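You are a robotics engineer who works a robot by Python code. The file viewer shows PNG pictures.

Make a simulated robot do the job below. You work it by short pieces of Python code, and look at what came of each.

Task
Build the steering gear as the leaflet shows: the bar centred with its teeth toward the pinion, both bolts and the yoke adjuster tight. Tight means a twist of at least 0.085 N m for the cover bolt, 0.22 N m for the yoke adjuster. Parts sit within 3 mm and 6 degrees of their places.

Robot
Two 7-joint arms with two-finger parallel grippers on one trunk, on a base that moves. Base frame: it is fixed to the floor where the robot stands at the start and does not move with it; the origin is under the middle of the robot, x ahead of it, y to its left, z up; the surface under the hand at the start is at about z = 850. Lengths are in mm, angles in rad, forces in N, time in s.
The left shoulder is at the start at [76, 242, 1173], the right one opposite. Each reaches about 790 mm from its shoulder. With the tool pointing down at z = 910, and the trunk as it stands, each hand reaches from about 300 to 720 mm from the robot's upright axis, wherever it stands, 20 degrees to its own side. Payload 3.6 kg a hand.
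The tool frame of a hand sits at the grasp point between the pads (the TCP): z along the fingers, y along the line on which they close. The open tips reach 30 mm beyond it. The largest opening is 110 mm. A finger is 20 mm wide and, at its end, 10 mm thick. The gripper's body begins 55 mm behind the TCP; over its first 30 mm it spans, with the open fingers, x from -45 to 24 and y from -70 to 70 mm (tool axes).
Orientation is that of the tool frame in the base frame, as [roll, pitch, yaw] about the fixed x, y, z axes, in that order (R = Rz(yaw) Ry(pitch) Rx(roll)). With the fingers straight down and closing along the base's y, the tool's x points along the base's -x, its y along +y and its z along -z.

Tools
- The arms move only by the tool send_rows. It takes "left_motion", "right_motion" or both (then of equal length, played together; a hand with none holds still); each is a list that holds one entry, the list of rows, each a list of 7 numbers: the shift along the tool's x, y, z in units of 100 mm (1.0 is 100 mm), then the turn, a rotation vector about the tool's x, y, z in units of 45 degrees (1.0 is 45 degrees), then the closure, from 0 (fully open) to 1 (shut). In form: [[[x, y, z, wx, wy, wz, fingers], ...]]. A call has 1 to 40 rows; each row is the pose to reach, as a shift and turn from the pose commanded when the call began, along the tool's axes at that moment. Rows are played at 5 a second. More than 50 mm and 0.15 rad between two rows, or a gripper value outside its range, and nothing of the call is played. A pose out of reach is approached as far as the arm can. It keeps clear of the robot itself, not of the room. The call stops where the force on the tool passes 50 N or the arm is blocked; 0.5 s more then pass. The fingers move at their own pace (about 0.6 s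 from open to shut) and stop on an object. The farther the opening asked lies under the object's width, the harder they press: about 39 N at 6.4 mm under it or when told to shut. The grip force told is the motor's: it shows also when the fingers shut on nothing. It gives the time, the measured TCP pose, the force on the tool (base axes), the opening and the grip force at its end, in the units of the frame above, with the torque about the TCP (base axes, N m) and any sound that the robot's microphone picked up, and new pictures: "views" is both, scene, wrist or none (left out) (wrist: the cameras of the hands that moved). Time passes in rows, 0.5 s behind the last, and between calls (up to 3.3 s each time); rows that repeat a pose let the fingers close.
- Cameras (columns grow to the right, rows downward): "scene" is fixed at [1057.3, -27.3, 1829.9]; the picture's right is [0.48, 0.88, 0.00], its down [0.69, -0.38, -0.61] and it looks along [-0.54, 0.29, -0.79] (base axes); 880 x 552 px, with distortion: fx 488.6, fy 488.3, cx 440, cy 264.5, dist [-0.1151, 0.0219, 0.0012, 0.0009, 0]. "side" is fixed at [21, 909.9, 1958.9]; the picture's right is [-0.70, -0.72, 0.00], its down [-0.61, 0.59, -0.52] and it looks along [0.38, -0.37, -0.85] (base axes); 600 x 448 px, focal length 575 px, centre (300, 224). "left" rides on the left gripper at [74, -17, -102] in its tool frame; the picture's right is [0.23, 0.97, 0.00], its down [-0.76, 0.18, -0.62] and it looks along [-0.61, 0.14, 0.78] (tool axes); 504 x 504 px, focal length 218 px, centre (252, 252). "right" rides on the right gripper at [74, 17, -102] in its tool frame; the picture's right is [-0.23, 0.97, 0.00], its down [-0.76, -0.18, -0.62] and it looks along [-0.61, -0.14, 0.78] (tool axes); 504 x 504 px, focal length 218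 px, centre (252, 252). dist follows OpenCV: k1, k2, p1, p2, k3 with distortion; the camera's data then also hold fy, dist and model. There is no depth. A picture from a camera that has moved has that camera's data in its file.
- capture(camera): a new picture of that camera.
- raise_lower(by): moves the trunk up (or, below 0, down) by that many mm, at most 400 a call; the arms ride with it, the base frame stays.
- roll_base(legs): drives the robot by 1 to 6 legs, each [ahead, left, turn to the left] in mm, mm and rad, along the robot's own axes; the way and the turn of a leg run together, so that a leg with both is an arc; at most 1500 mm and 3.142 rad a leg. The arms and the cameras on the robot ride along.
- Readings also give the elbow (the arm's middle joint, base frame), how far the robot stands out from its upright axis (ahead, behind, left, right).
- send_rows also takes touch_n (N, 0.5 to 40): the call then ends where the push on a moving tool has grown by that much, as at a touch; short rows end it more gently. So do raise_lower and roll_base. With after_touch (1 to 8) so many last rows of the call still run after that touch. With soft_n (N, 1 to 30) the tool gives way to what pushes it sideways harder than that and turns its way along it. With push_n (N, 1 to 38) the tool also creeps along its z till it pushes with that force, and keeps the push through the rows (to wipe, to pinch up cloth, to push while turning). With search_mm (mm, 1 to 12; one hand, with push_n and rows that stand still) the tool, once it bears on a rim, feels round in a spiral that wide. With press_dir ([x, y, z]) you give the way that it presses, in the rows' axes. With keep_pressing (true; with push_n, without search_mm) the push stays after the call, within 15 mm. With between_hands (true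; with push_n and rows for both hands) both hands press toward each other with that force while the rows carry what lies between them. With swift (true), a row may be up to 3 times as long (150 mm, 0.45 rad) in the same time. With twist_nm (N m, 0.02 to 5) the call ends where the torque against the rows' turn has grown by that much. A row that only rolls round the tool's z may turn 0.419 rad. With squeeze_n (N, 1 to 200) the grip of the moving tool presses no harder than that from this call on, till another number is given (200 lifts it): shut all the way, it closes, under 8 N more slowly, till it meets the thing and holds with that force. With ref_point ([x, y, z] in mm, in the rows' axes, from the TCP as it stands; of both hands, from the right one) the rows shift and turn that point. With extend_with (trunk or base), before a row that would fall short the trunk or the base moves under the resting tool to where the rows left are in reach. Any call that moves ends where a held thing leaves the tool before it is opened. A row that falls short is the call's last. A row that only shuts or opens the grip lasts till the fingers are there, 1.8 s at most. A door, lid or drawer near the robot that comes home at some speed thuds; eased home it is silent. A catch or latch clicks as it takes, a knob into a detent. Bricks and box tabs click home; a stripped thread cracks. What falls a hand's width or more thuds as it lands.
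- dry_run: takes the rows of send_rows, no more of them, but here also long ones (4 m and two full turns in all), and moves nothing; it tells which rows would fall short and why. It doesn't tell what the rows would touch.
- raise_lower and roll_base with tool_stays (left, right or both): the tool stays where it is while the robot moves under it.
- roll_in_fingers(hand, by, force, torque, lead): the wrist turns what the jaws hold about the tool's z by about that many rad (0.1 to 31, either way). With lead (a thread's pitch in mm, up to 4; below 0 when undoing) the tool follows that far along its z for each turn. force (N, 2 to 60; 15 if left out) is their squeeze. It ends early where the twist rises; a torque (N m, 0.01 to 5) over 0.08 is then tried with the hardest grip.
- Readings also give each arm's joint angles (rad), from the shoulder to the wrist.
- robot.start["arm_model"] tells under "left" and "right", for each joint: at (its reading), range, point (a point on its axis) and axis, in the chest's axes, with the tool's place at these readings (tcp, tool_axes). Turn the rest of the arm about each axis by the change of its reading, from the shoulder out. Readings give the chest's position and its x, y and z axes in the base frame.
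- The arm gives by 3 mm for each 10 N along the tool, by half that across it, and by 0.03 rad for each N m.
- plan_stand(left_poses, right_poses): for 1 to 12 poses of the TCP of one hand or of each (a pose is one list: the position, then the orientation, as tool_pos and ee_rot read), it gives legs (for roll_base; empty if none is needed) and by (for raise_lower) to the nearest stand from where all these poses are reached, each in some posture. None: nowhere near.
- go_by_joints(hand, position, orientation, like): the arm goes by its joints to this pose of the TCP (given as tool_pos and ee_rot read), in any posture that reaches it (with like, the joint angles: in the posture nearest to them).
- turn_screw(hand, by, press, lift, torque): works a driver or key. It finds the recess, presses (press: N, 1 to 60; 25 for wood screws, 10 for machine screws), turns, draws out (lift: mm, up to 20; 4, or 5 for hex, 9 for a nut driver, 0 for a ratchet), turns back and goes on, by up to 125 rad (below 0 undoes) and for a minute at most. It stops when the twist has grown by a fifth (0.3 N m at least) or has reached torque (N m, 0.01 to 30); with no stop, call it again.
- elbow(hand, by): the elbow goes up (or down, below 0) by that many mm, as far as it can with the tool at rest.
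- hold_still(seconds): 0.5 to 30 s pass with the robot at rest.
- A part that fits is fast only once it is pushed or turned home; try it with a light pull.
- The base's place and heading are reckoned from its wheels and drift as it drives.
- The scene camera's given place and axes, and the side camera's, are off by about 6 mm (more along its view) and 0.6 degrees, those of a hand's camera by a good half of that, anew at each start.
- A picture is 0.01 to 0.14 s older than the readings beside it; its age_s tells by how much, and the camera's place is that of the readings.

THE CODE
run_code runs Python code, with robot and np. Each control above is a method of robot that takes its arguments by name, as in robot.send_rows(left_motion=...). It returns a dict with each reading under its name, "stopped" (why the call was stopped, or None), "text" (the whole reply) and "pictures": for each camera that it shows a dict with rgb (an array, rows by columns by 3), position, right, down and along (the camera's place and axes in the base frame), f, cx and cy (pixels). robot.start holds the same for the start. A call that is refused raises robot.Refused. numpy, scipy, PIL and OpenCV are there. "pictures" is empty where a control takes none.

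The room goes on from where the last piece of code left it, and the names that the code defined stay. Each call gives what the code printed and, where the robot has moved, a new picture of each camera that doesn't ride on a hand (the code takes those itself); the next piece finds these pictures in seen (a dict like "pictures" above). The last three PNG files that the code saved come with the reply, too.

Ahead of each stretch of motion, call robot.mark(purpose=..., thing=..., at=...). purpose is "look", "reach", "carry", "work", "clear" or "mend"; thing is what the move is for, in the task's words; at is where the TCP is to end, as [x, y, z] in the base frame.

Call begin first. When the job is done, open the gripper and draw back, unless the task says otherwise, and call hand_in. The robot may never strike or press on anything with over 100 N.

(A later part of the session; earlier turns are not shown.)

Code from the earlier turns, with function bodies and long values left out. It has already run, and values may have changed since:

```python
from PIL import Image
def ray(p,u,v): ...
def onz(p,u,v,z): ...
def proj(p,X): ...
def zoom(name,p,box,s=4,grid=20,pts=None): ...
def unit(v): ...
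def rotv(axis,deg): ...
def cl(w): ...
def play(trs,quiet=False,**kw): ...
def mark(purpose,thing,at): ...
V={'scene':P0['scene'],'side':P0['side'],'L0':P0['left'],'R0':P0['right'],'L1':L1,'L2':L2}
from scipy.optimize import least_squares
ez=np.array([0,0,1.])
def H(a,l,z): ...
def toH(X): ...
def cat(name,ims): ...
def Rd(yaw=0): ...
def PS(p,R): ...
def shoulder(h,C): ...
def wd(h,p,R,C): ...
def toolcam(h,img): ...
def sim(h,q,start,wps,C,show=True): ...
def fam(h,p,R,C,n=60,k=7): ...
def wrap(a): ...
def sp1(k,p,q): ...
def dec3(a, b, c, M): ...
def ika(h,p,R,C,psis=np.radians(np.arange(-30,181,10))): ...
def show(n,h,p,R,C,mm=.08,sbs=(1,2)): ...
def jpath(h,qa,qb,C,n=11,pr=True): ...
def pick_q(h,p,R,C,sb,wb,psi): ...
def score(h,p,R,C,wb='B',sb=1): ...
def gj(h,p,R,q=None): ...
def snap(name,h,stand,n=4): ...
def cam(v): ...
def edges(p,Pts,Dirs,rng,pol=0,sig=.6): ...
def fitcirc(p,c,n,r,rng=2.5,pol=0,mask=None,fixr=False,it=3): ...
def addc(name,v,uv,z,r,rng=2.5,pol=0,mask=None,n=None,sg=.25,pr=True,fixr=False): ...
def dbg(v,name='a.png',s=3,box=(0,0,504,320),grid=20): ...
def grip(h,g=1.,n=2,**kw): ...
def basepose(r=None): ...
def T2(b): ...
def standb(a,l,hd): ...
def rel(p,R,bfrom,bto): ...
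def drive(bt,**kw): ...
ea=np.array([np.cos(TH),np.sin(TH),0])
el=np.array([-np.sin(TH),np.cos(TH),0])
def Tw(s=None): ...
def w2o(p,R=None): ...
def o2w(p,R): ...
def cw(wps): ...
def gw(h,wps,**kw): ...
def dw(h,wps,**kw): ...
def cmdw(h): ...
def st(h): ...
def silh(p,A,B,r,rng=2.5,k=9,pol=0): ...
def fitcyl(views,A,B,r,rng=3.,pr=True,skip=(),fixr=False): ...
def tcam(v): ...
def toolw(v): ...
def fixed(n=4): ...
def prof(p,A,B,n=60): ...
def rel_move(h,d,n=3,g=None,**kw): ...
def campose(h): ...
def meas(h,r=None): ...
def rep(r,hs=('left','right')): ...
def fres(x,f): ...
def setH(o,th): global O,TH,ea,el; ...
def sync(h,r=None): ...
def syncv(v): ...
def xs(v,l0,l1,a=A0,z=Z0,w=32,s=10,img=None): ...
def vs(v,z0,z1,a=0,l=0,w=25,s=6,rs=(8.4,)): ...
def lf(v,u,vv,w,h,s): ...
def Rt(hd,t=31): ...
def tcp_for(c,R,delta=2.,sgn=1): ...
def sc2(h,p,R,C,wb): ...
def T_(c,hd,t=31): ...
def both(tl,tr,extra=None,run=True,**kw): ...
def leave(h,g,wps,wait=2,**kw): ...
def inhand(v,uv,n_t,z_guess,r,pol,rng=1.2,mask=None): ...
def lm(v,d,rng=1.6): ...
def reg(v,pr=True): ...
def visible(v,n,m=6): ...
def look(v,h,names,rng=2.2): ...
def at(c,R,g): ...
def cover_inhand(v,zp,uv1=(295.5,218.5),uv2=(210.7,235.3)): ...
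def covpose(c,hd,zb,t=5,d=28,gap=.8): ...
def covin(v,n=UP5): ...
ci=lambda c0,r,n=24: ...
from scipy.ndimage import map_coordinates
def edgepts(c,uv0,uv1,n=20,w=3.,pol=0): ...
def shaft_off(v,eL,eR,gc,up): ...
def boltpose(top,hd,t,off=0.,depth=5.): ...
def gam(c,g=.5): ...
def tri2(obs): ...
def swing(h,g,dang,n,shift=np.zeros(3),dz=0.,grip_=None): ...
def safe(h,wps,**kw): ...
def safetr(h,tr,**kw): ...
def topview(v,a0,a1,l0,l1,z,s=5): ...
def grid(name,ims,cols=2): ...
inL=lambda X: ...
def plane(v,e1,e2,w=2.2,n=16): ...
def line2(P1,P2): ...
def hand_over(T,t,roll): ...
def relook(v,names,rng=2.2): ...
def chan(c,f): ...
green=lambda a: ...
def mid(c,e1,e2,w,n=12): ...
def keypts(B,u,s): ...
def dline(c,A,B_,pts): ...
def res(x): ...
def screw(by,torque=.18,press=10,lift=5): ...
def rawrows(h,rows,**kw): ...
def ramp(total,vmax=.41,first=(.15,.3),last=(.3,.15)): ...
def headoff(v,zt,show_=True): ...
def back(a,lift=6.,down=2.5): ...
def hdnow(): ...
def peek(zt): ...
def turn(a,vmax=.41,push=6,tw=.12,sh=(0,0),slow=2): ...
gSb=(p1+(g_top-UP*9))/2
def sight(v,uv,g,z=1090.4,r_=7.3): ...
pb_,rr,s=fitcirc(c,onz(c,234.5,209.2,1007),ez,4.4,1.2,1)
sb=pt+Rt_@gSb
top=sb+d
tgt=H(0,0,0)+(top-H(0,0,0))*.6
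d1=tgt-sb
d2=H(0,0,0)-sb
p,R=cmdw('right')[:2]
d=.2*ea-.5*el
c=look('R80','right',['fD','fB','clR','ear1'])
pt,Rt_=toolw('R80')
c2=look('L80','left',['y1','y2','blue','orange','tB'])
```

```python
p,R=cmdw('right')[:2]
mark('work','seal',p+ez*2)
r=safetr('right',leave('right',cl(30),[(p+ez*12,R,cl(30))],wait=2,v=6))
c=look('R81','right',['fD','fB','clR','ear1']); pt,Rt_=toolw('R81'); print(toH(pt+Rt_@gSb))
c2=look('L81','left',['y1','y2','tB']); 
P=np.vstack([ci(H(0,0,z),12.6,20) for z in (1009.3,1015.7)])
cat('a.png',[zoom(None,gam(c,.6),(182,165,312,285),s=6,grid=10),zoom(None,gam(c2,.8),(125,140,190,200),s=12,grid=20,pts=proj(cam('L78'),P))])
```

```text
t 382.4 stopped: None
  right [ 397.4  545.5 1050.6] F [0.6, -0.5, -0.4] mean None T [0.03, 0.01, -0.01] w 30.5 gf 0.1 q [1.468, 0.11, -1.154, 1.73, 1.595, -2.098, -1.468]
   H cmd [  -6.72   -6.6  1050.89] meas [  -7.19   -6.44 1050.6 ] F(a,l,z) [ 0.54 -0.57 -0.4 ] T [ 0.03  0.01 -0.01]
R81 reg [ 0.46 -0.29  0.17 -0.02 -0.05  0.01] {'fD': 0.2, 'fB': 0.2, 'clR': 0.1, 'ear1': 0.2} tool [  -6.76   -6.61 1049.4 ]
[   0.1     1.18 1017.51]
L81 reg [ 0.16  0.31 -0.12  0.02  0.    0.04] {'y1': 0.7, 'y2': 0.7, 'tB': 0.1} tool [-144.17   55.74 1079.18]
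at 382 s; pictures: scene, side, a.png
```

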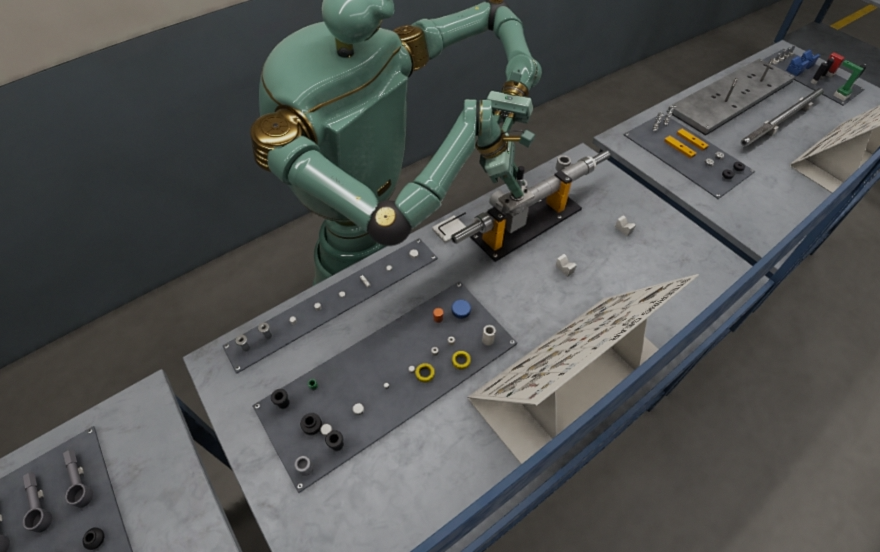

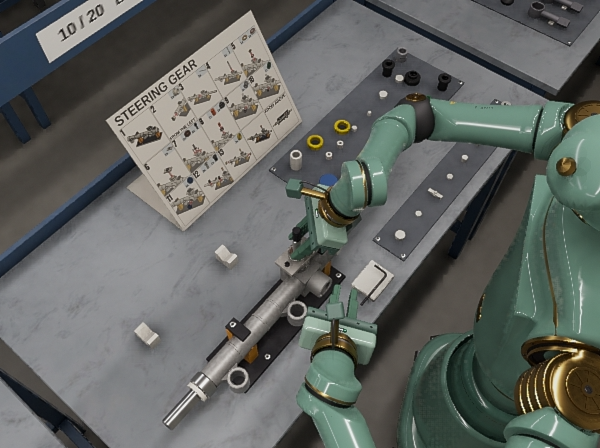

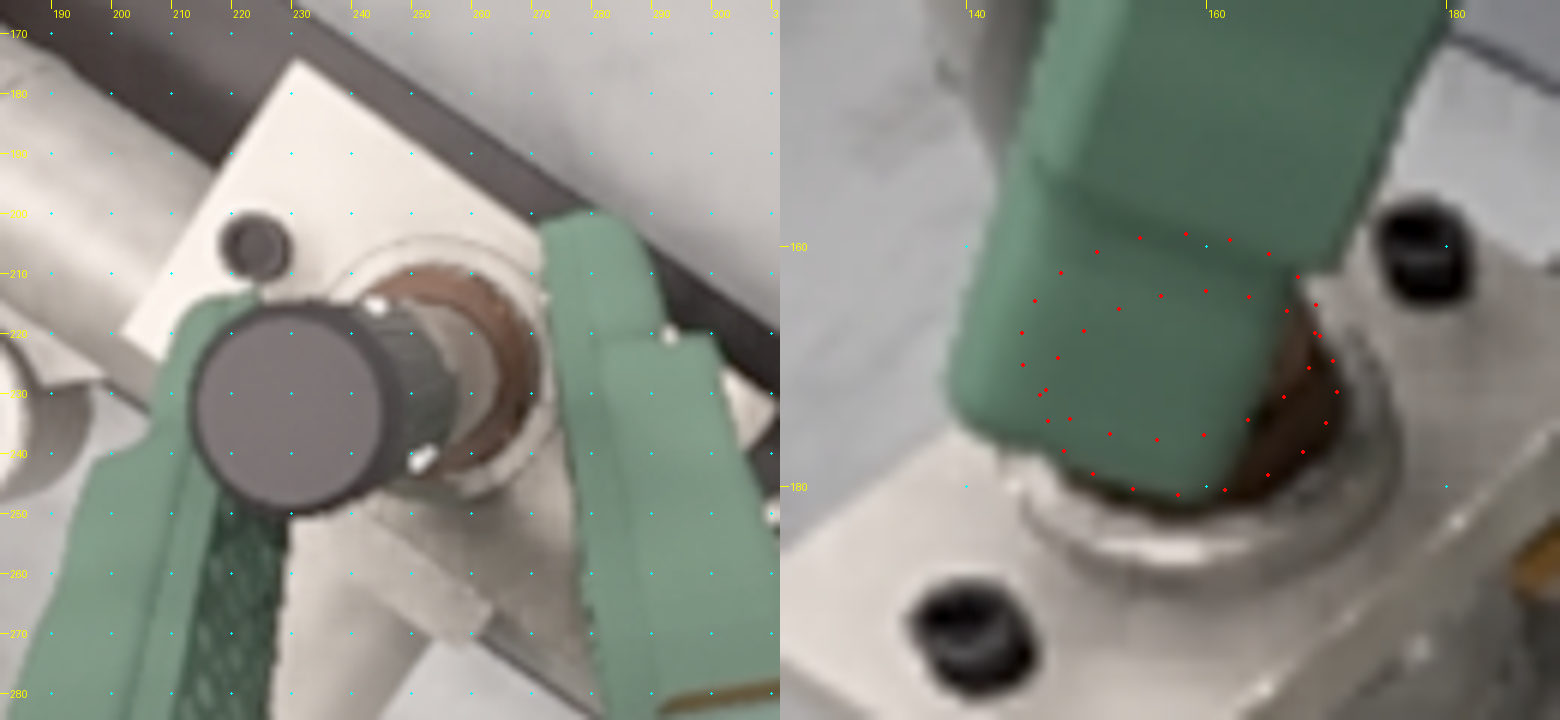

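```python
c=cam('R81')
def arcfit(c,c0,r,angs,rng=1.5,pol=0,fix=False):
    """fit a level circle to edge points found along radii at the given headings"""
    g=c['rgb'].astype(float).mean(2); pts=[]; s=np.arange(-rng,rng+.01,.05)
    for t in np.radians(angs):
        e=np.cos(t)*ea+np.sin(t)*el; uv=proj(c,c0+(r+s)[:,None]*e); pr=map_coordinates(g,[uv[:,1],uv[:,0]],order=3); gr=np.gradient(pr); gr=np.abs(gr) if pol==0 else gr*pol
        pts.append(c0+(r+s[np.argmax(gr)])*e)
    pts=np.array(pts); f=lambda x: np.linalg.norm(pts[:,:2]-x[:2],axis=1)-(r if fix else x[2])
    x=least_squares(f,np.r_[c0[:2],r],loss='soft_l1',f_scale=.15).x; return np.r_[x[:2],c0[2]],x[2],np.std(f(x)),pts
s1=arcfit(c,H(0,0,1015.5),12.6,np.arange(-130,70,8),pol=1); print('seal',toH(s1[0]),s1[1:3])
s2=arcfit(c,H(0,0,1007),16.5,np.r_[np.arange(-10,80,8),np.arange(-140,-85,8)],rng=1.2,pol=-1); print('boss',toH(s2[0]),s2[1:3])
for v in ('R81','R79'):
    pb_,rr,s=fitcirc(cam(v),H(0,29.6,1006.7),ez,4.4,1.2,1); print('bolt',toH(pb_),rr,s)
zoom('a.png',gam(c,.7),(225,195,285,255),s=15,grid=10,pts=proj(c,np.vstack([s1[3],s2[3]])))
c3=cam('K65'); s3=arcfit(c3,H(0,0,1007),13.2,np.r_[np.arange(-200,-40,8)],rng=1.3,pol=1); print('pocket',toH(s3[0]),s3[1:3]); zoom('b.png',gam(c3,.7),(195,130,255,190),s=15,grid=10,pts=proj(c3,s3[3]))
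```

```text
seal [   0.44    0.48 1015.5 ] (np.float64(13.025906891004187), np.float64(0.11611744374879189))
boss [  -0.63    1.15 1007.  ] (np.float64(16.520844472663907), np.float64(0.10169317539935252))
bolt [  -0.15   29.25 1006.7 ] 4.790854065640869 0.2965579819629022
bolt [  -0.12   29.49 1006.7 ] 4.624802439296204 0.2512414195206041
pocket [  -0.13    0.8  1007.  ] (np.float64(13.819103429873273), np.float64(0.09053374799934115))
at 382 s; pictures: a.png, b.png
```

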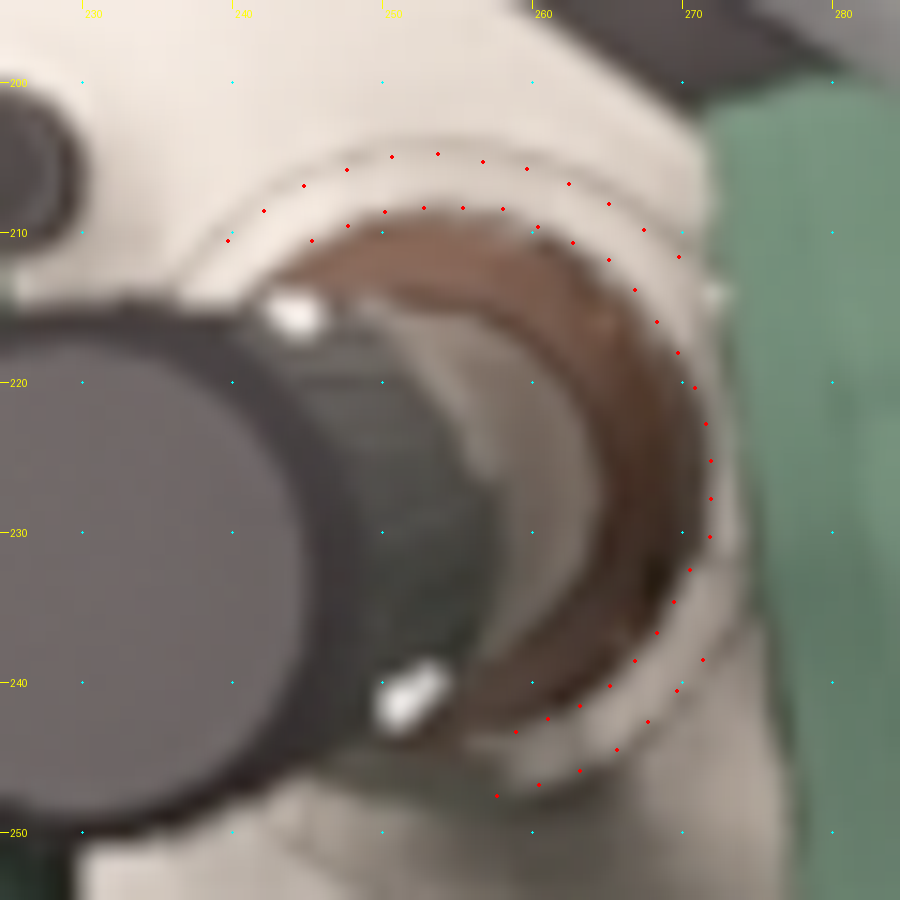

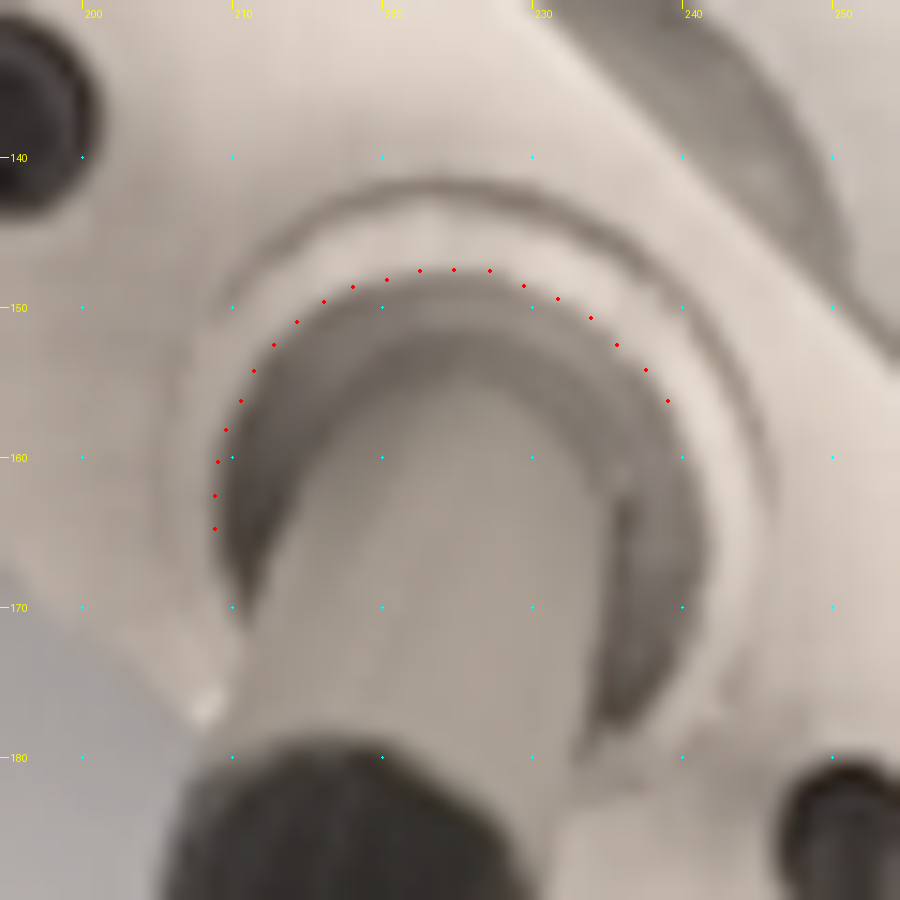

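```python
p,R=cmdw('right')[:2]; hdir=rotv(ez,45)@ea; d=hdir*1.3+(-.3*ea-.3*el)
r=play({'right':cw([(p+d,R,cl(20))]*3)}); 
r=safe('right',[(p+d-ez*17,R,cl(20))],v=1.6,touch_n=14); print([l for l in r['text'].split('\n') if 'sound' in l or 'heard' in l or 'click' in l])
c=look('R82','right',['fD','fB','clR','ear1']); pt,Rt_=toolw('R82'); print(toH(pt+Rt_@np.array([-9.5,0,30])))
c2=look('L82','left',['y1','y2','tB']); 
cat('a.png',[zoom(None,gam(c,.6),(182,165,312,285),s=6,grid=10),zoom(None,gam(c2,.8),(125,140,190,200),s=12,grid=20)])
```

```text
t 383.1 stopped: None
  right [ 398.4  544.6 1049.3] F [0.1, -0.2, 0.6] mean [0.04, 0.25, 0.42] T [-0.02, -0.04, 0.01] w 20.6 gf 0.0 q [1.468, 0.11, -1.154, 1.728, 1.593, -2.096, -1.47]
t 385.9 stopped: stopped in row 11 (right hand): the force on the tool changed by as much as was asked; the commanded pose now lies on the row's line, as far along as the tool got
  right [ 399.6  545.1 1043.7] F [0.6, -0.5, 2.8] mean None T [0.04, -0.03, 0.04] w 20.6 gf 0.0 q [1.449, 0.115, -1.161, 1.738, 1.555, -2.077, -1.478]
   | heard: snap
   H cmd [  -5.7    -6.77 1042.13] meas [  -5.04   -7.07 1043.7 ] F(a,l,z) [ 0.54 -0.57  2.8 ] T [ 0.04 -0.03  0.04]
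['heard: snap']
R82 reg [ 0.96 -0.02  0.22  0.1  -0.06 -0.06] {'fD': 0.1, 'fB': 0.3, 'clR': 0.2, 'ear1': 0.3} tool [  -5.59   -6.71 1042.71]
[  -0.09   -1.34 1012.19]
L82 reg [ 0.15  0.36 -0.07  0.05 -0.01  0.04] {'y1': 0.7, 'y2': 0.6, 'tB': 0.0} tool [-144.43   55.79 1079.3 ]
at 386 s; pictures: scene, side, a.png
```

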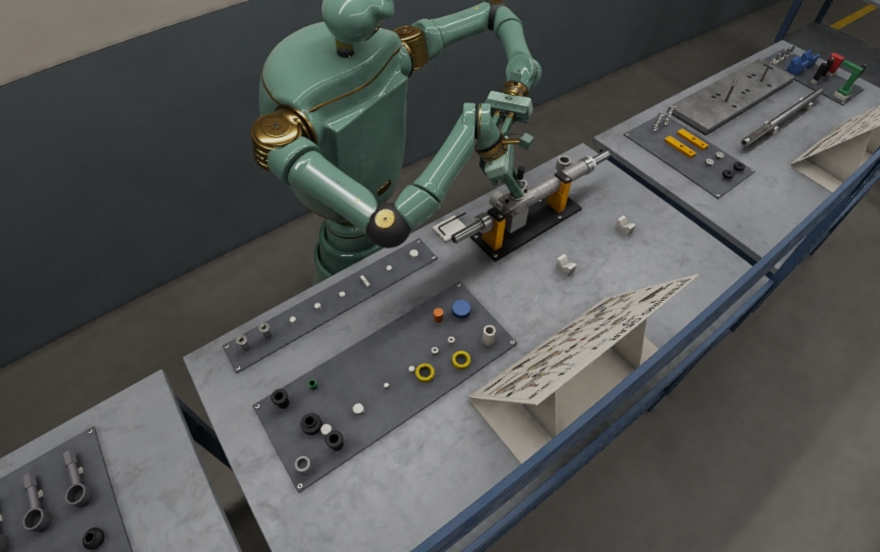

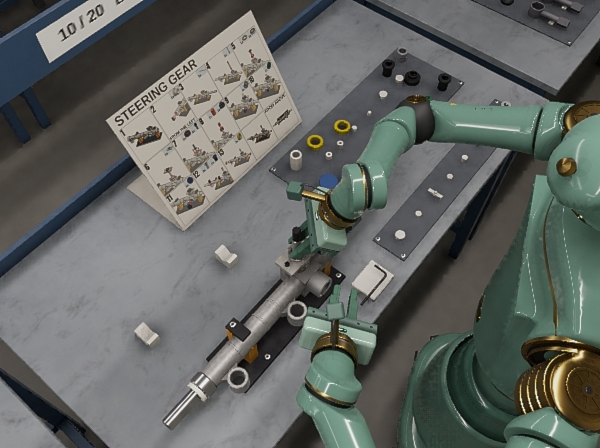

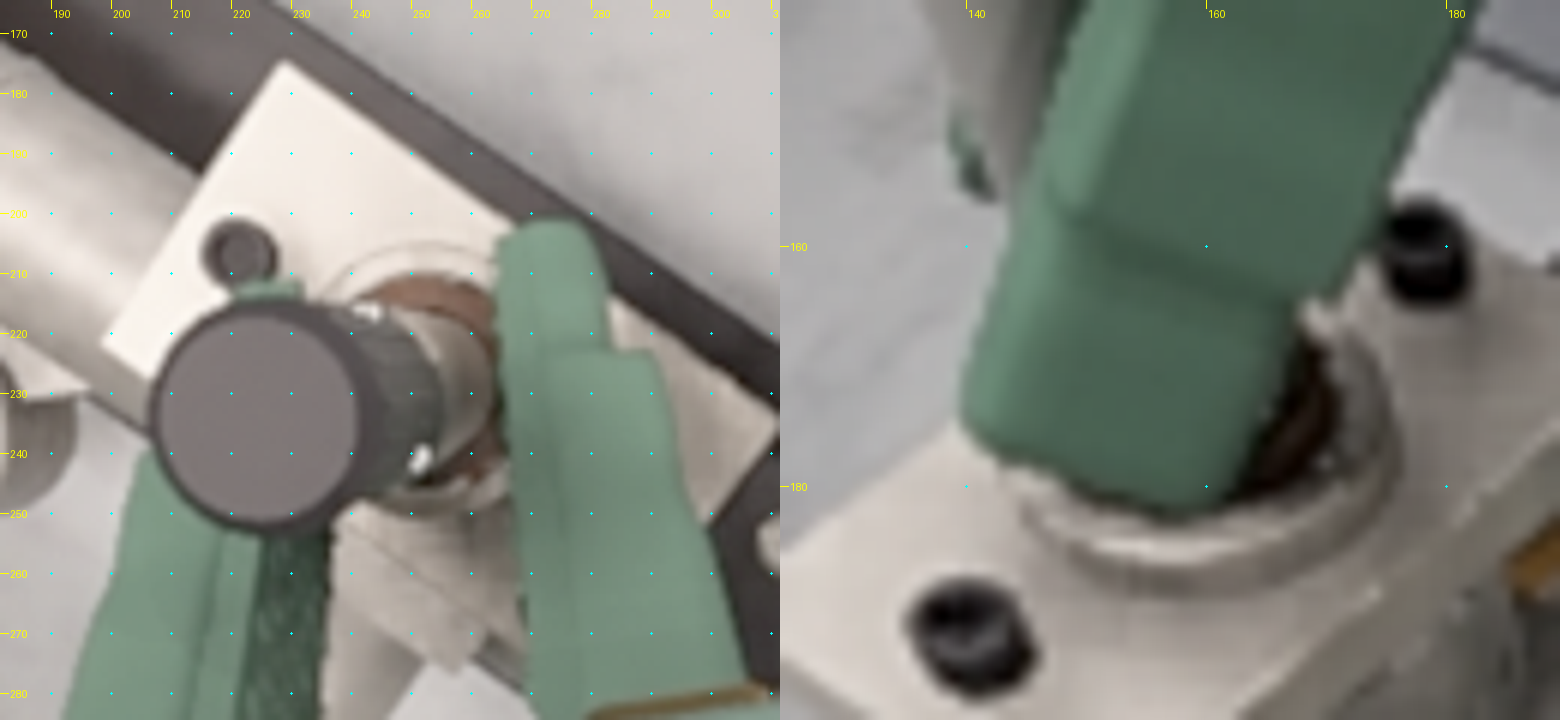

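```python
p,R=cmdw('right')[:2]
r=safe('right',[(p-ez*11,R,cl(20))],v=2,touch_n=24); print([l for l in r['text'].split('\n') if 'heard' in l])
c=look('R83','right',['fD','fB','clR','ear1']); pt,Rt_=toolw('R83'); print(toH(pt+Rt_@np.array([-9.5,0,30])))
c2=look('L83','left',['y1','y2','tB']); 
cat('a.png',[zoom(None,gam(V[v],.8),(125,140,190,200),s=12,grid=20) for v in ('L82','L83')])
```

```text
t 388.3 stopped: stopped in row 8 (right hand): the force on the tool changed by as much as was asked; the commanded pose now lies on the row's line, as far along as the tool got
  right [ 399.6  545.1 1043.6] F [-1.0, 0.0, 3.5] mean None T [-0.01, -0.03, 0.02] w 20.6 gf 0.1 q [1.449, 0.119, -1.162, 1.742, 1.548, -2.066, -1.48]
   H cmd [  -5.46   -6.28 1041.91] meas [  -5.04   -7.07 1043.6 ] F(a,l,z) [-0.99  0.12  3.5 ] T [-0.01 -0.03  0.02]
[]
R83 reg [ 0.96 -0.78  0.01  0.01 -0.03 -0.04] {'fD': 0.2, 'fB': 0.2, 'clR': 0.3, 'ear1': 0.4} tool [  -5.59   -6.99 1042.74]
[  -0.08   -1.4  1012.27]
L83 reg [ 0.13  0.52 -0.2   0.07 -0.14 -0.12] {'y1': 0.4, 'y2': 0.8, 'tB': 0.4} tool [-144.42   55.55 1079.61]
at 388 s; pictures: scene, side, a.png
```

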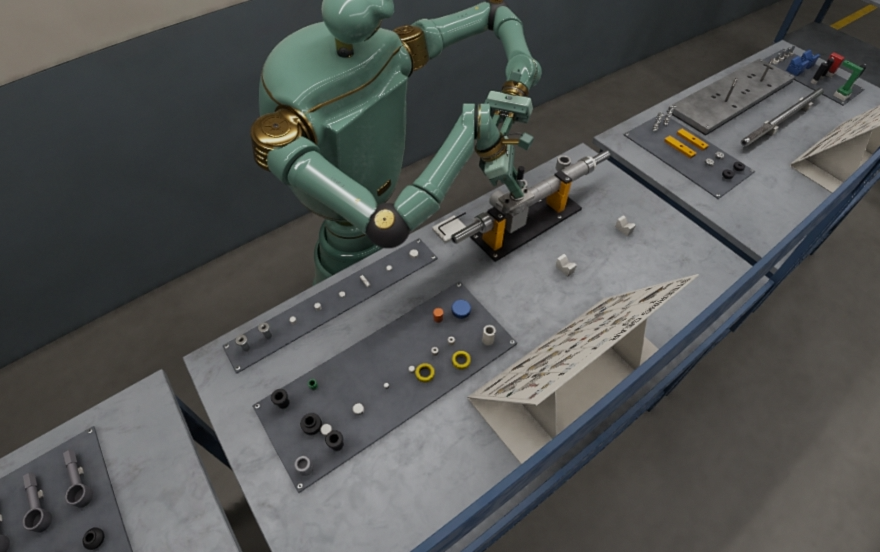

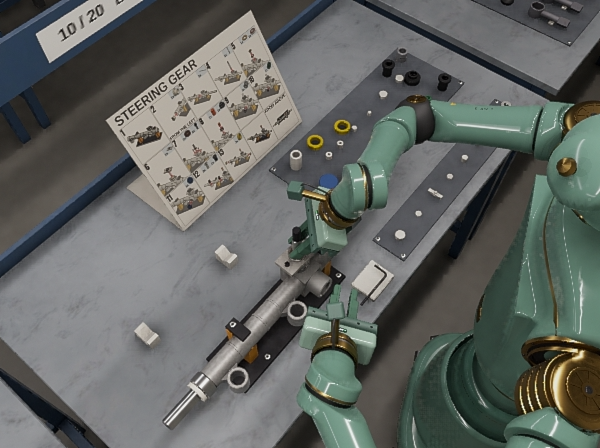

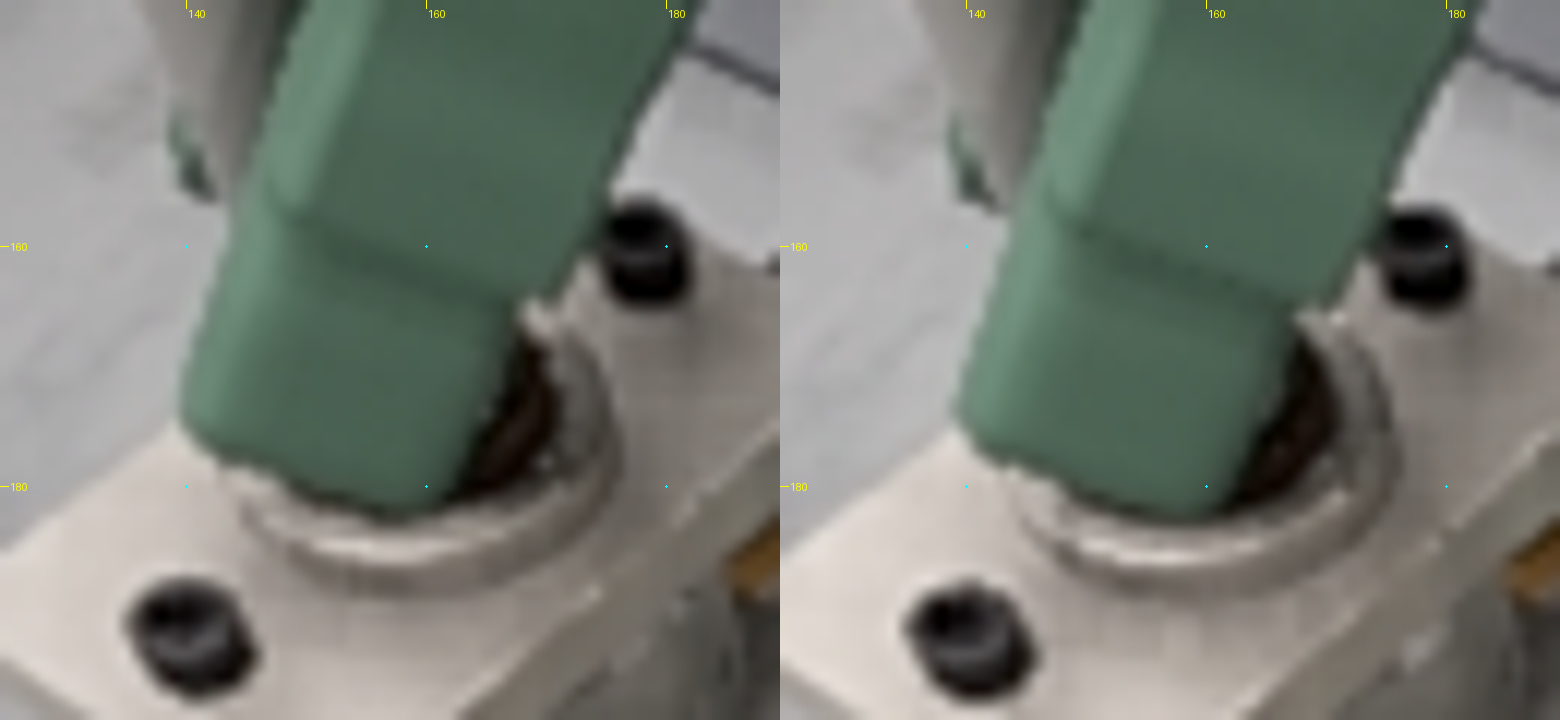

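```python
for v in ['R72','R73','R75']:
    c=cam(v) if v!='R75' else relook('R75',['pg3','pg4'])
    a1=arcfit(c,H(146.8,-659.5,876.8),9.,np.arange(0,360,15),pol=1); print(v,'hole',toH(a1[0]),'%.2f %.2f'%a1[1:3])
    for z in (866,868,870):
        a2=arcfit(c,H(146.8,-659.5,z),20.,np.arange(0,360,12),rng=2.,pol=0); print('  shoulder',toH(a2[0]),'%.2f %.2f'%a2[1:3])
c=cam('R72'); P=np.vstack([ci(H(146.6,-659.6,z),r_,24) for z,r_ in [(876.8,9),(876.8,11.5),(867.8,11.5),(867.8,20),(854.4,20)]])
cL=cam('L37')
cat('a.png',[zoom(None,gam(c,.55),(345,185,425,260),s=10,grid=10,pts=proj(c,P)),zoom(None,gam(cL,.55),(214,18,246,52),s=22,grid=10,pts=proj(cL,P))])
```

```text
R72 hole [ 145.82 -660.35  876.8 ] 9.44 0.27
  shoulder [ 145.99 -660.64  866.  ] 20.70 1.43
  shoulder [ 145.93 -660.1   868.  ] 20.82 0.32
  shoulder [ 146.54 -659.38  870.  ] 20.56 0.28
R73 hole [ 145.95 -660.47  876.8 ] 9.45 0.38
  shoulder [ 146.05 -660.58  866.  ] 20.51 1.59
  shoulder [ 146.19 -660.06  868.  ] 20.71 0.27
  shoulder [ 146.9  -659.14  870.  ] 20.42 0.36
R75 reg [ 0.5   0.28 -0.04  0.02 -0.03 -0.03] {'pg3': 0.1, 'pg4': 0.1} tool [ 189.97 -575.51  914.56]
R75 hole [ 145.93 -660.31  876.8 ] 9.48 0.17
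  shoulder [ 145.72 -660.56  866.  ] 20.84 1.51
  shoulder [ 146.07 -660.04  868.  ] 20.89 0.29
  shoulder [ 146.61 -659.31  870.  ] 20.65 0.25
at 388 s; pictures: a.png
```

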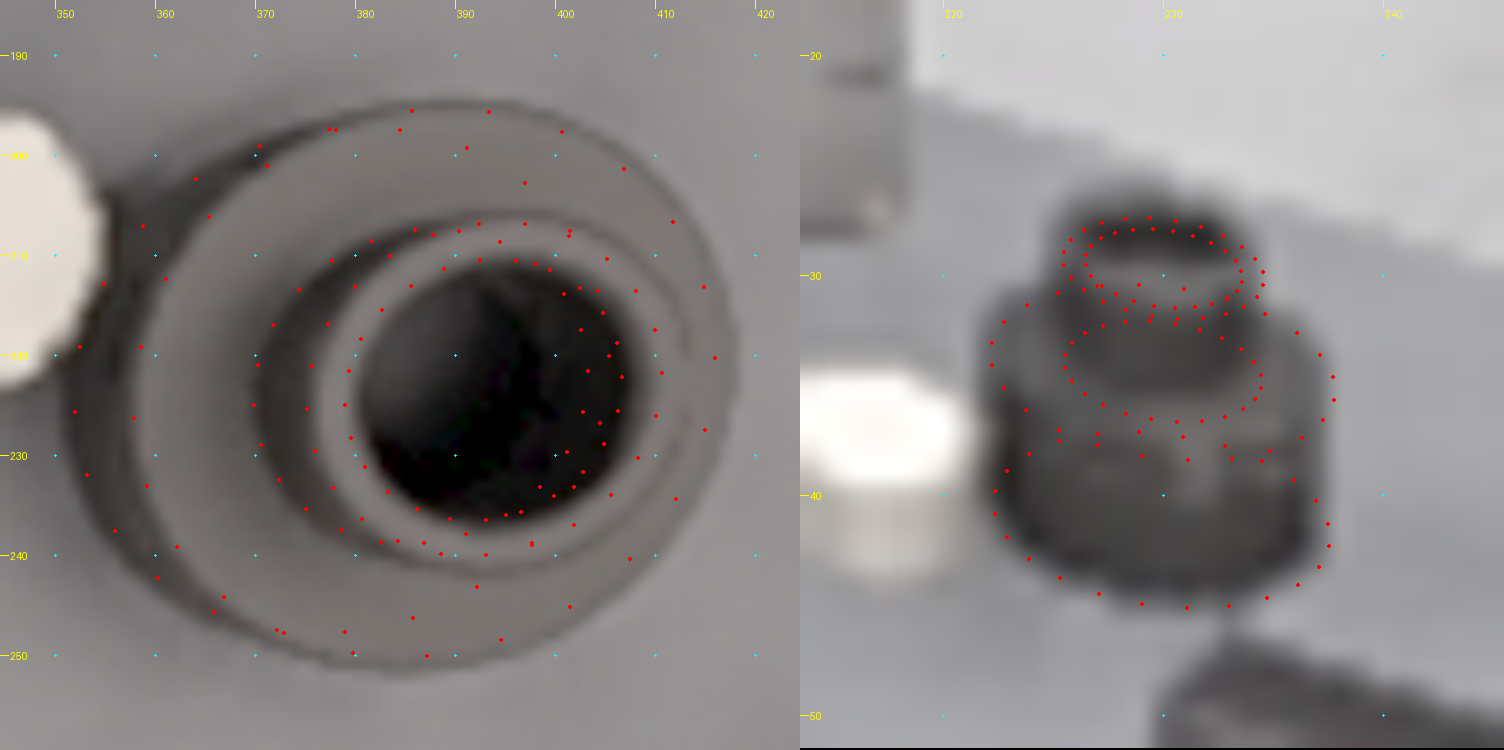

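```python
dust=H(146.5,-659.4,869.7); RD=Rt(-20,0); pD=dust+ez*30.5
p,R=cmdw('right')[:2]; hb=-(rotv(ez,45)@ea)
wps=[(p+ez*10+hb*3,R,cl(30)),(p+ez*25+hb*42,R,cl(32)),(H(10,-250,1080),Rt(20,20),cl(32)),(H(130,-600,980),RD,cl(32)),(pD+ez*28,RD,cl(32))]
mark('reach','dust cap',pD)
r=safetr('right',leave('right',cl(30),wps,wait=1,v=38,w=.13,blend=35))
c=look('R84','right',['pg1','pg3','pg4','tB','tC','tD']); c2=look('L84','left',['y1','y2','tB','blue','orange','sB'])
Image.fromarray(c['rgb']).resize((1008,1008)).save('b.png')
P=np.vstack([ci(H(0,0,z),12.6,20) for z in (1012.3,)]); zoom('a.png',gam(c2,.8),(120,140,200,210),s=12,grid=20,pts=proj(c2,P))
```

```text
t 394.1 stopped: None
  right [621.  -87.7 935.9] F [0.5, 0.9, 0.1] mean None T [-0.03, 0.03, -0.03] w 32.5 gf 0.0 q [1.218, 1.398, -1.103, 1.299, 2.079, -1.852, -1.97]
   H cmd [ 146.86 -659.27  935.76] meas [ 147.96 -659.79  935.9 ] F(a,l,z) [0.61 0.83 0.1 ] T [-0.03  0.03 -0.03]
R84 reg [ 1.05  1.9  -0.65 -0.03 -0.09 -0.17] {'pg1': 0.6, 'pg3': 0.2, 'pg4': 0.1} tool [ 147.28 -656.84  934.85]
L84 reg [ 0.17  0.1  -0.55  0.03  0.05  0.02] {'y1': 0.1, 'y2': 0.3, 'tB': 0.2, 'blue': 0.2, 'orange': 0.2, 'sB': 0.2} tool [-144.33   55.19 1078.39]
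at 394 s; pictures: scene, side, b.png, a.png
```

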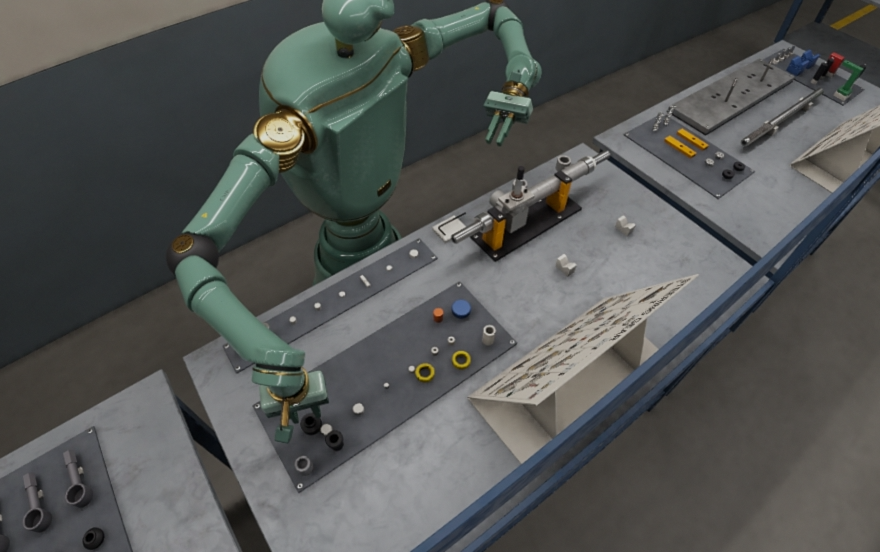

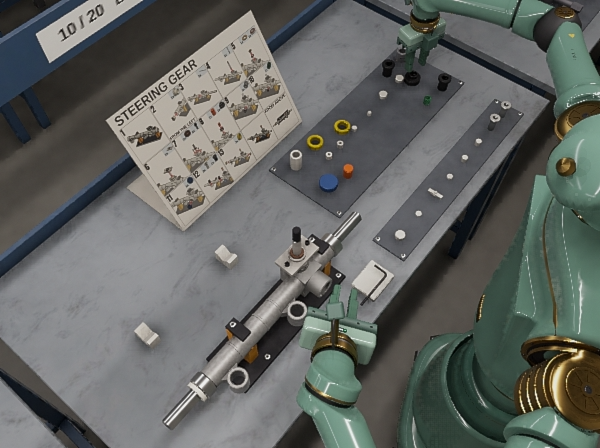

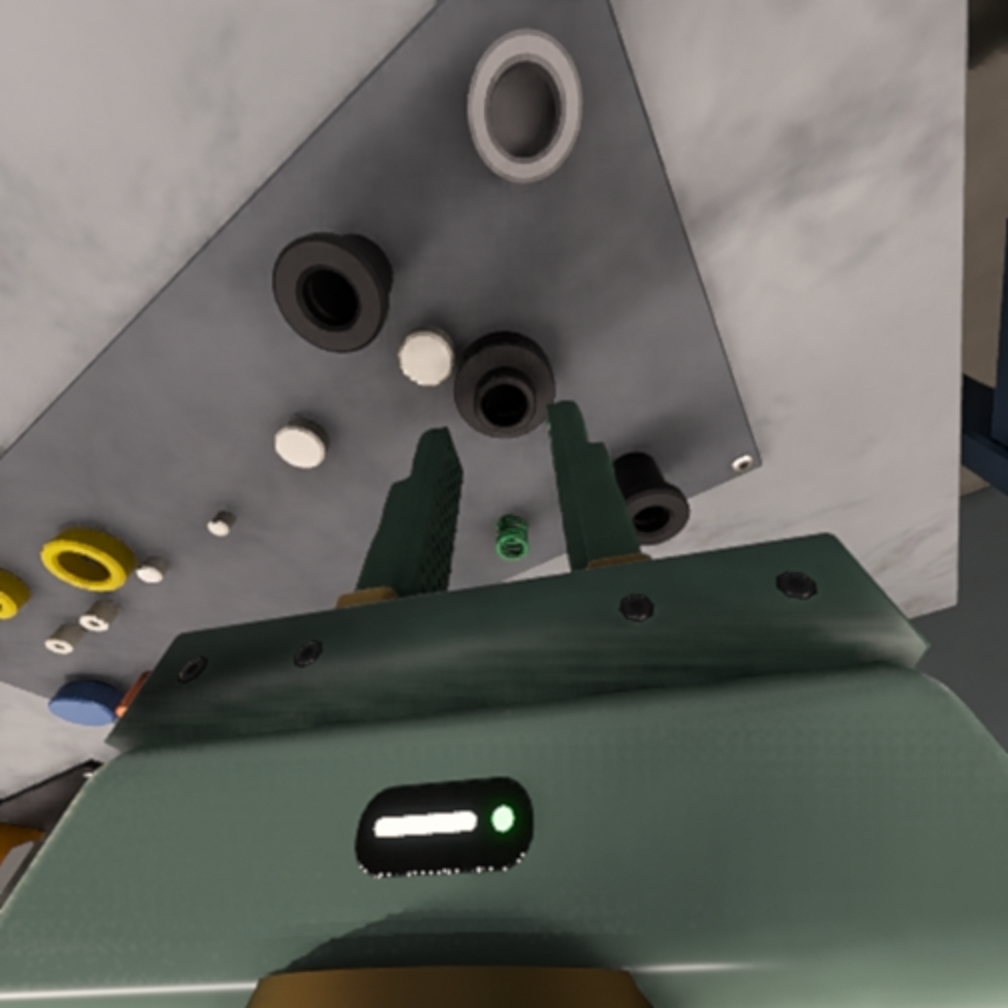

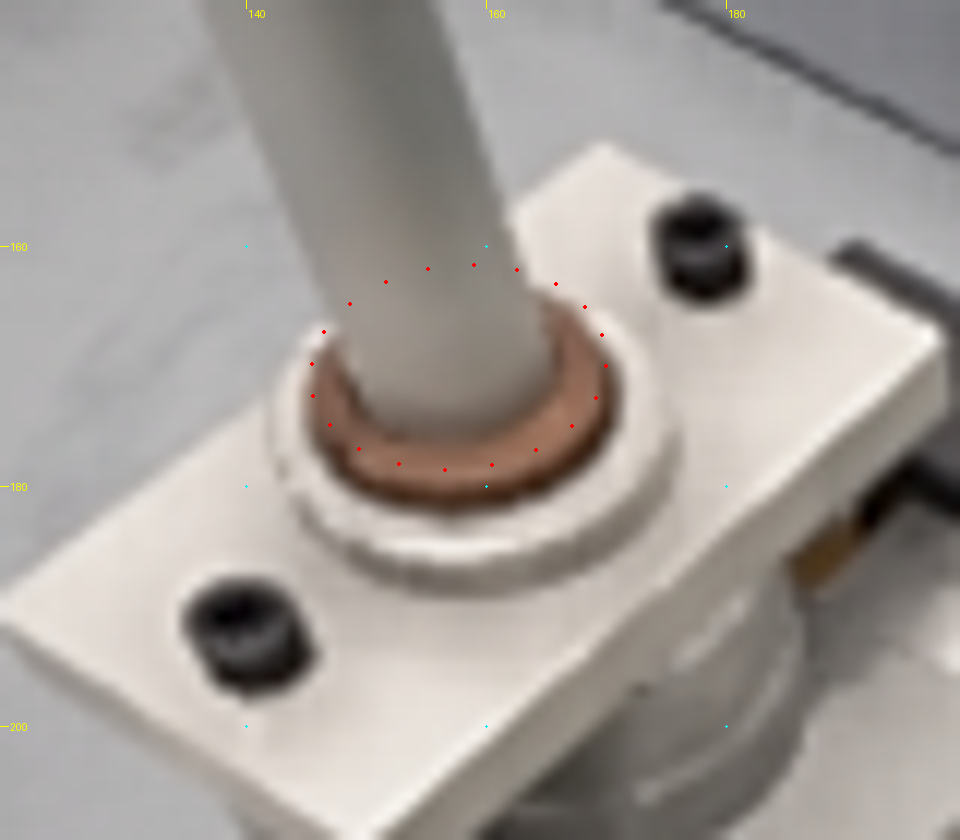

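```python
def tricirc(obs,z0,r0,pol,rng=1.5):
    """obs: [(view,uv)] of a level circle; returns centre and radius"""
    z=z0
    for it in range(3):
        pts=[]; rs=[]
        for v,uv in obs:
            c=cam(v); p1,rr,s=fitcirc(c,onz(c,*uv,z),ez,r0,rng,pol); pts.append((v,tuple(proj(c,p1)))); rs.append(round(rr,2))
        obs=pts; A=np.zeros((3,3)); b=np.zeros(3)
        for v,uv in obs:
            o_,d=ray(cam(v),*uv); d=unit(d); M=np.eye(3)-np.outer(d,d); A+=M; b+=M@o_
        X=np.linalg.solve(A,b); z=X[2]
    print(toH(X),rs,[np.round(proj(cam(v),X)-np.array(uv),1).tolist() for v,uv in obs]); return X
c=cam('R84')
Xd=tricirc([('R84',(252.5,202.5)),('R72',(394,224))],879,9.3,1)
Xy=tricirc([('R84',(262,53)),('R72',(412,82.5))],882,14.9,-1)
Xb2=tricirc([('R84',(164.5,146)),('R72',(315.8,161))],891.6,16.7,1)
print(toH(onz(c,256.3,273.5,870)),toH(onz(c,327,257,891.6)))
pt,Rt_=toolw('R84'); print(toH(onz(c,252.5,202.5,Xd[2])),Rt_.T@(Xd-pt))
zoom('a.png',gam(c,.55),(220,160,290,230),s=12,grid=10,pts=proj(c,np.vstack([ci(np.r_[Xd[:2],z],r_,24) for z,r_ in [(Xd[2],9.3),(Xd[2],12),(869.7,20.4),(854.4,20.4)]])))
```

```text
[ 147.25 -658.56  881.86] [np.float64(9.06), np.float64(9.25)] [[0.0, 0.0], [-0.1, -0.0]]
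[ 215.05 -708.72  884.62] [np.float64(14.36), np.float64(14.65)] [[-0.1, -0.1], [0.1, 0.1]]
[ 211.49 -636.59  892.86] [np.float64(16.63), np.float64(16.69)] [[-0.1, -0.0], [0.0, 0.0]]
[  70.57 -613.89  870.  ] [  71.   -687.36  891.6 ]
[ 147.13 -658.97  881.86] [ 1.02  0.79 53.  ]
at 394 s; pictures: a.png
```

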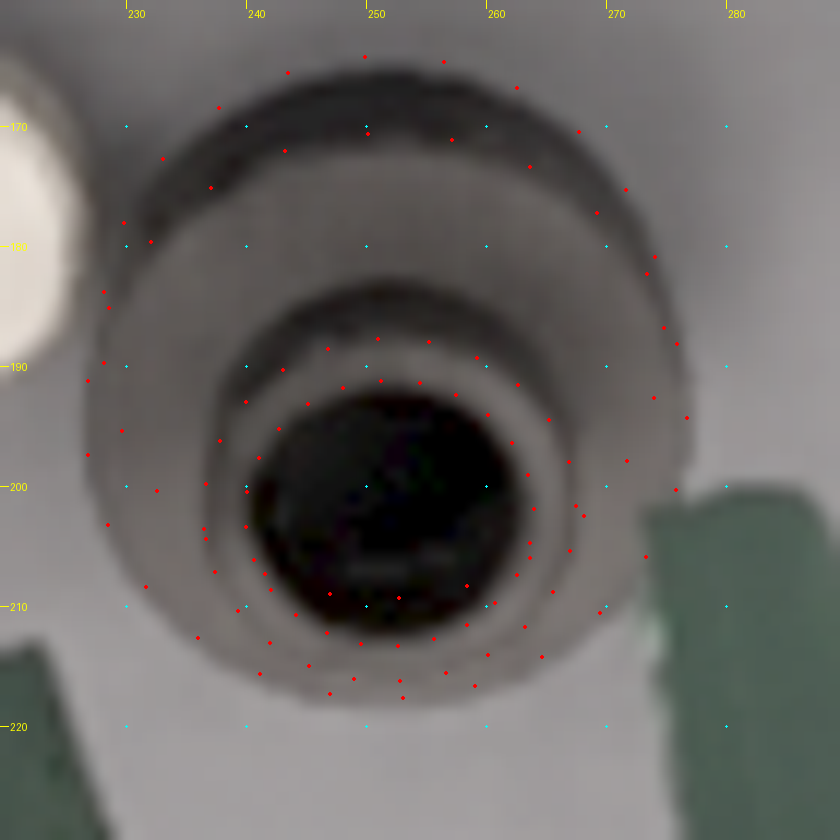

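```python
p,R=cmdw('right')[:2]; d=R@np.array([.3,1.1,0])
r=safe('right',[(p+d-ez*27,R,cl(30))],v=12)
r=safe('right',[(p+d-ez*37,R,cl(30))],v=2.5,touch_n=2.5)
c=look('R85','right',['pg1','pg3','pg4']); print('tips',toH(toolw('R85')[0])[2]-30)
r=grip('right',1.,2); st('right')
mark('carry','dust cap',H(0,0,1046))
r=rel_move('right',ez*45,n=4)
snap('R86','right',3)
tc=tcam('R86'); Z=np.array([0,0,-1.])
gD=inhand('R86',(251.5,229),Z,np.array([0,0,20.5]),9.2,1)
cat('a.png',[zoom(None,gam(V[v],.55),(210,170,295,260),s=8,grid=10) for v in ('R85','R86')])
```

```text
t 395.5 stopped: None
  right [622.1 -88.7 909.7] F [0.0, -0.1, 0.1] mean None T [0.03, 0.01, 0.0] w 30.3 gf 0.0 q [1.164, 1.379, -1.115, 1.267, 2.04, -1.759, -2.026]
   H cmd [ 146.77 -660.41  908.78] meas [ 148.95 -660.9   909.7 ] F(a,l,z) [-0.01 -0.1   0.1 ] T [0.03 0.01 0.  ]
t 397.1 stopped: stopped in row 6 (right hand): the force on the tool changed by as much as was asked; the commanded pose now lies on the row's line, as far along as the tool got
  right [620.9 -88.1 903.6] F [0.1, -0.6, -0.5] mean None T [-0.04, 0.02, 0.0] w 30.3 gf 0.1 q [1.15, 1.374, -1.115, 1.26, 2.03, -1.738, -2.039]
   H cmd [ 146.82 -659.74  903.13] meas [ 147.82 -660.18  903.6 ] F(a,l,z) [ 0.03 -0.61 -0.5 ] T [-0.04  0.02  0.  ]
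R85 reg [ 2.06  0.99 -1.03 -0.13 -0.12 -0.15] {'pg1': 0.6, 'pg3': 0.5, 'pg4': 0.1} tool [ 148.27 -658.62  901.41]
tips 871.4067614418598
t 397.9 stopped: None
  right [621.5 -89.5 902.4] F [-0.5, 0.3, 0.6] mean [0.08, -0.06, 0.17] T [0.04, 0.01, -0.03] w 23.7 gf 38.8 q [1.148, 1.375, -1.115, 1.258, 2.03, -1.737, -2.042]
   H cmd [ 146.82 -659.74  903.13] meas [ 148.27 -661.63  902.4 ] F(a,l,z) [-0.46  0.36  0.6 ] T [ 0.04  0.01 -0.03]
t 399.1 stopped: None
  right [620.9 -89.9 947.4] F [-0.8, -0.8, 0.2] mean None T [0.06, -0.01, -0.03] w 23.9 gf 38.9 q [1.225, 1.403, -1.075, 1.293, 2.096, -1.901, -1.957]
   H cmd [ 146.82 -659.74  948.13] meas [ 147.63 -661.97  947.4 ] F(a,l,z) [-0.89 -0.7   0.2 ] T [ 0.06 -0.02 -0.03]
R86 in hand [-1.37 -0.28 20.5 ] r 9.43 s 0.08 by size [ 0.52  0.18 17.45]
at 399 s; pictures: scene, side, a.png
```

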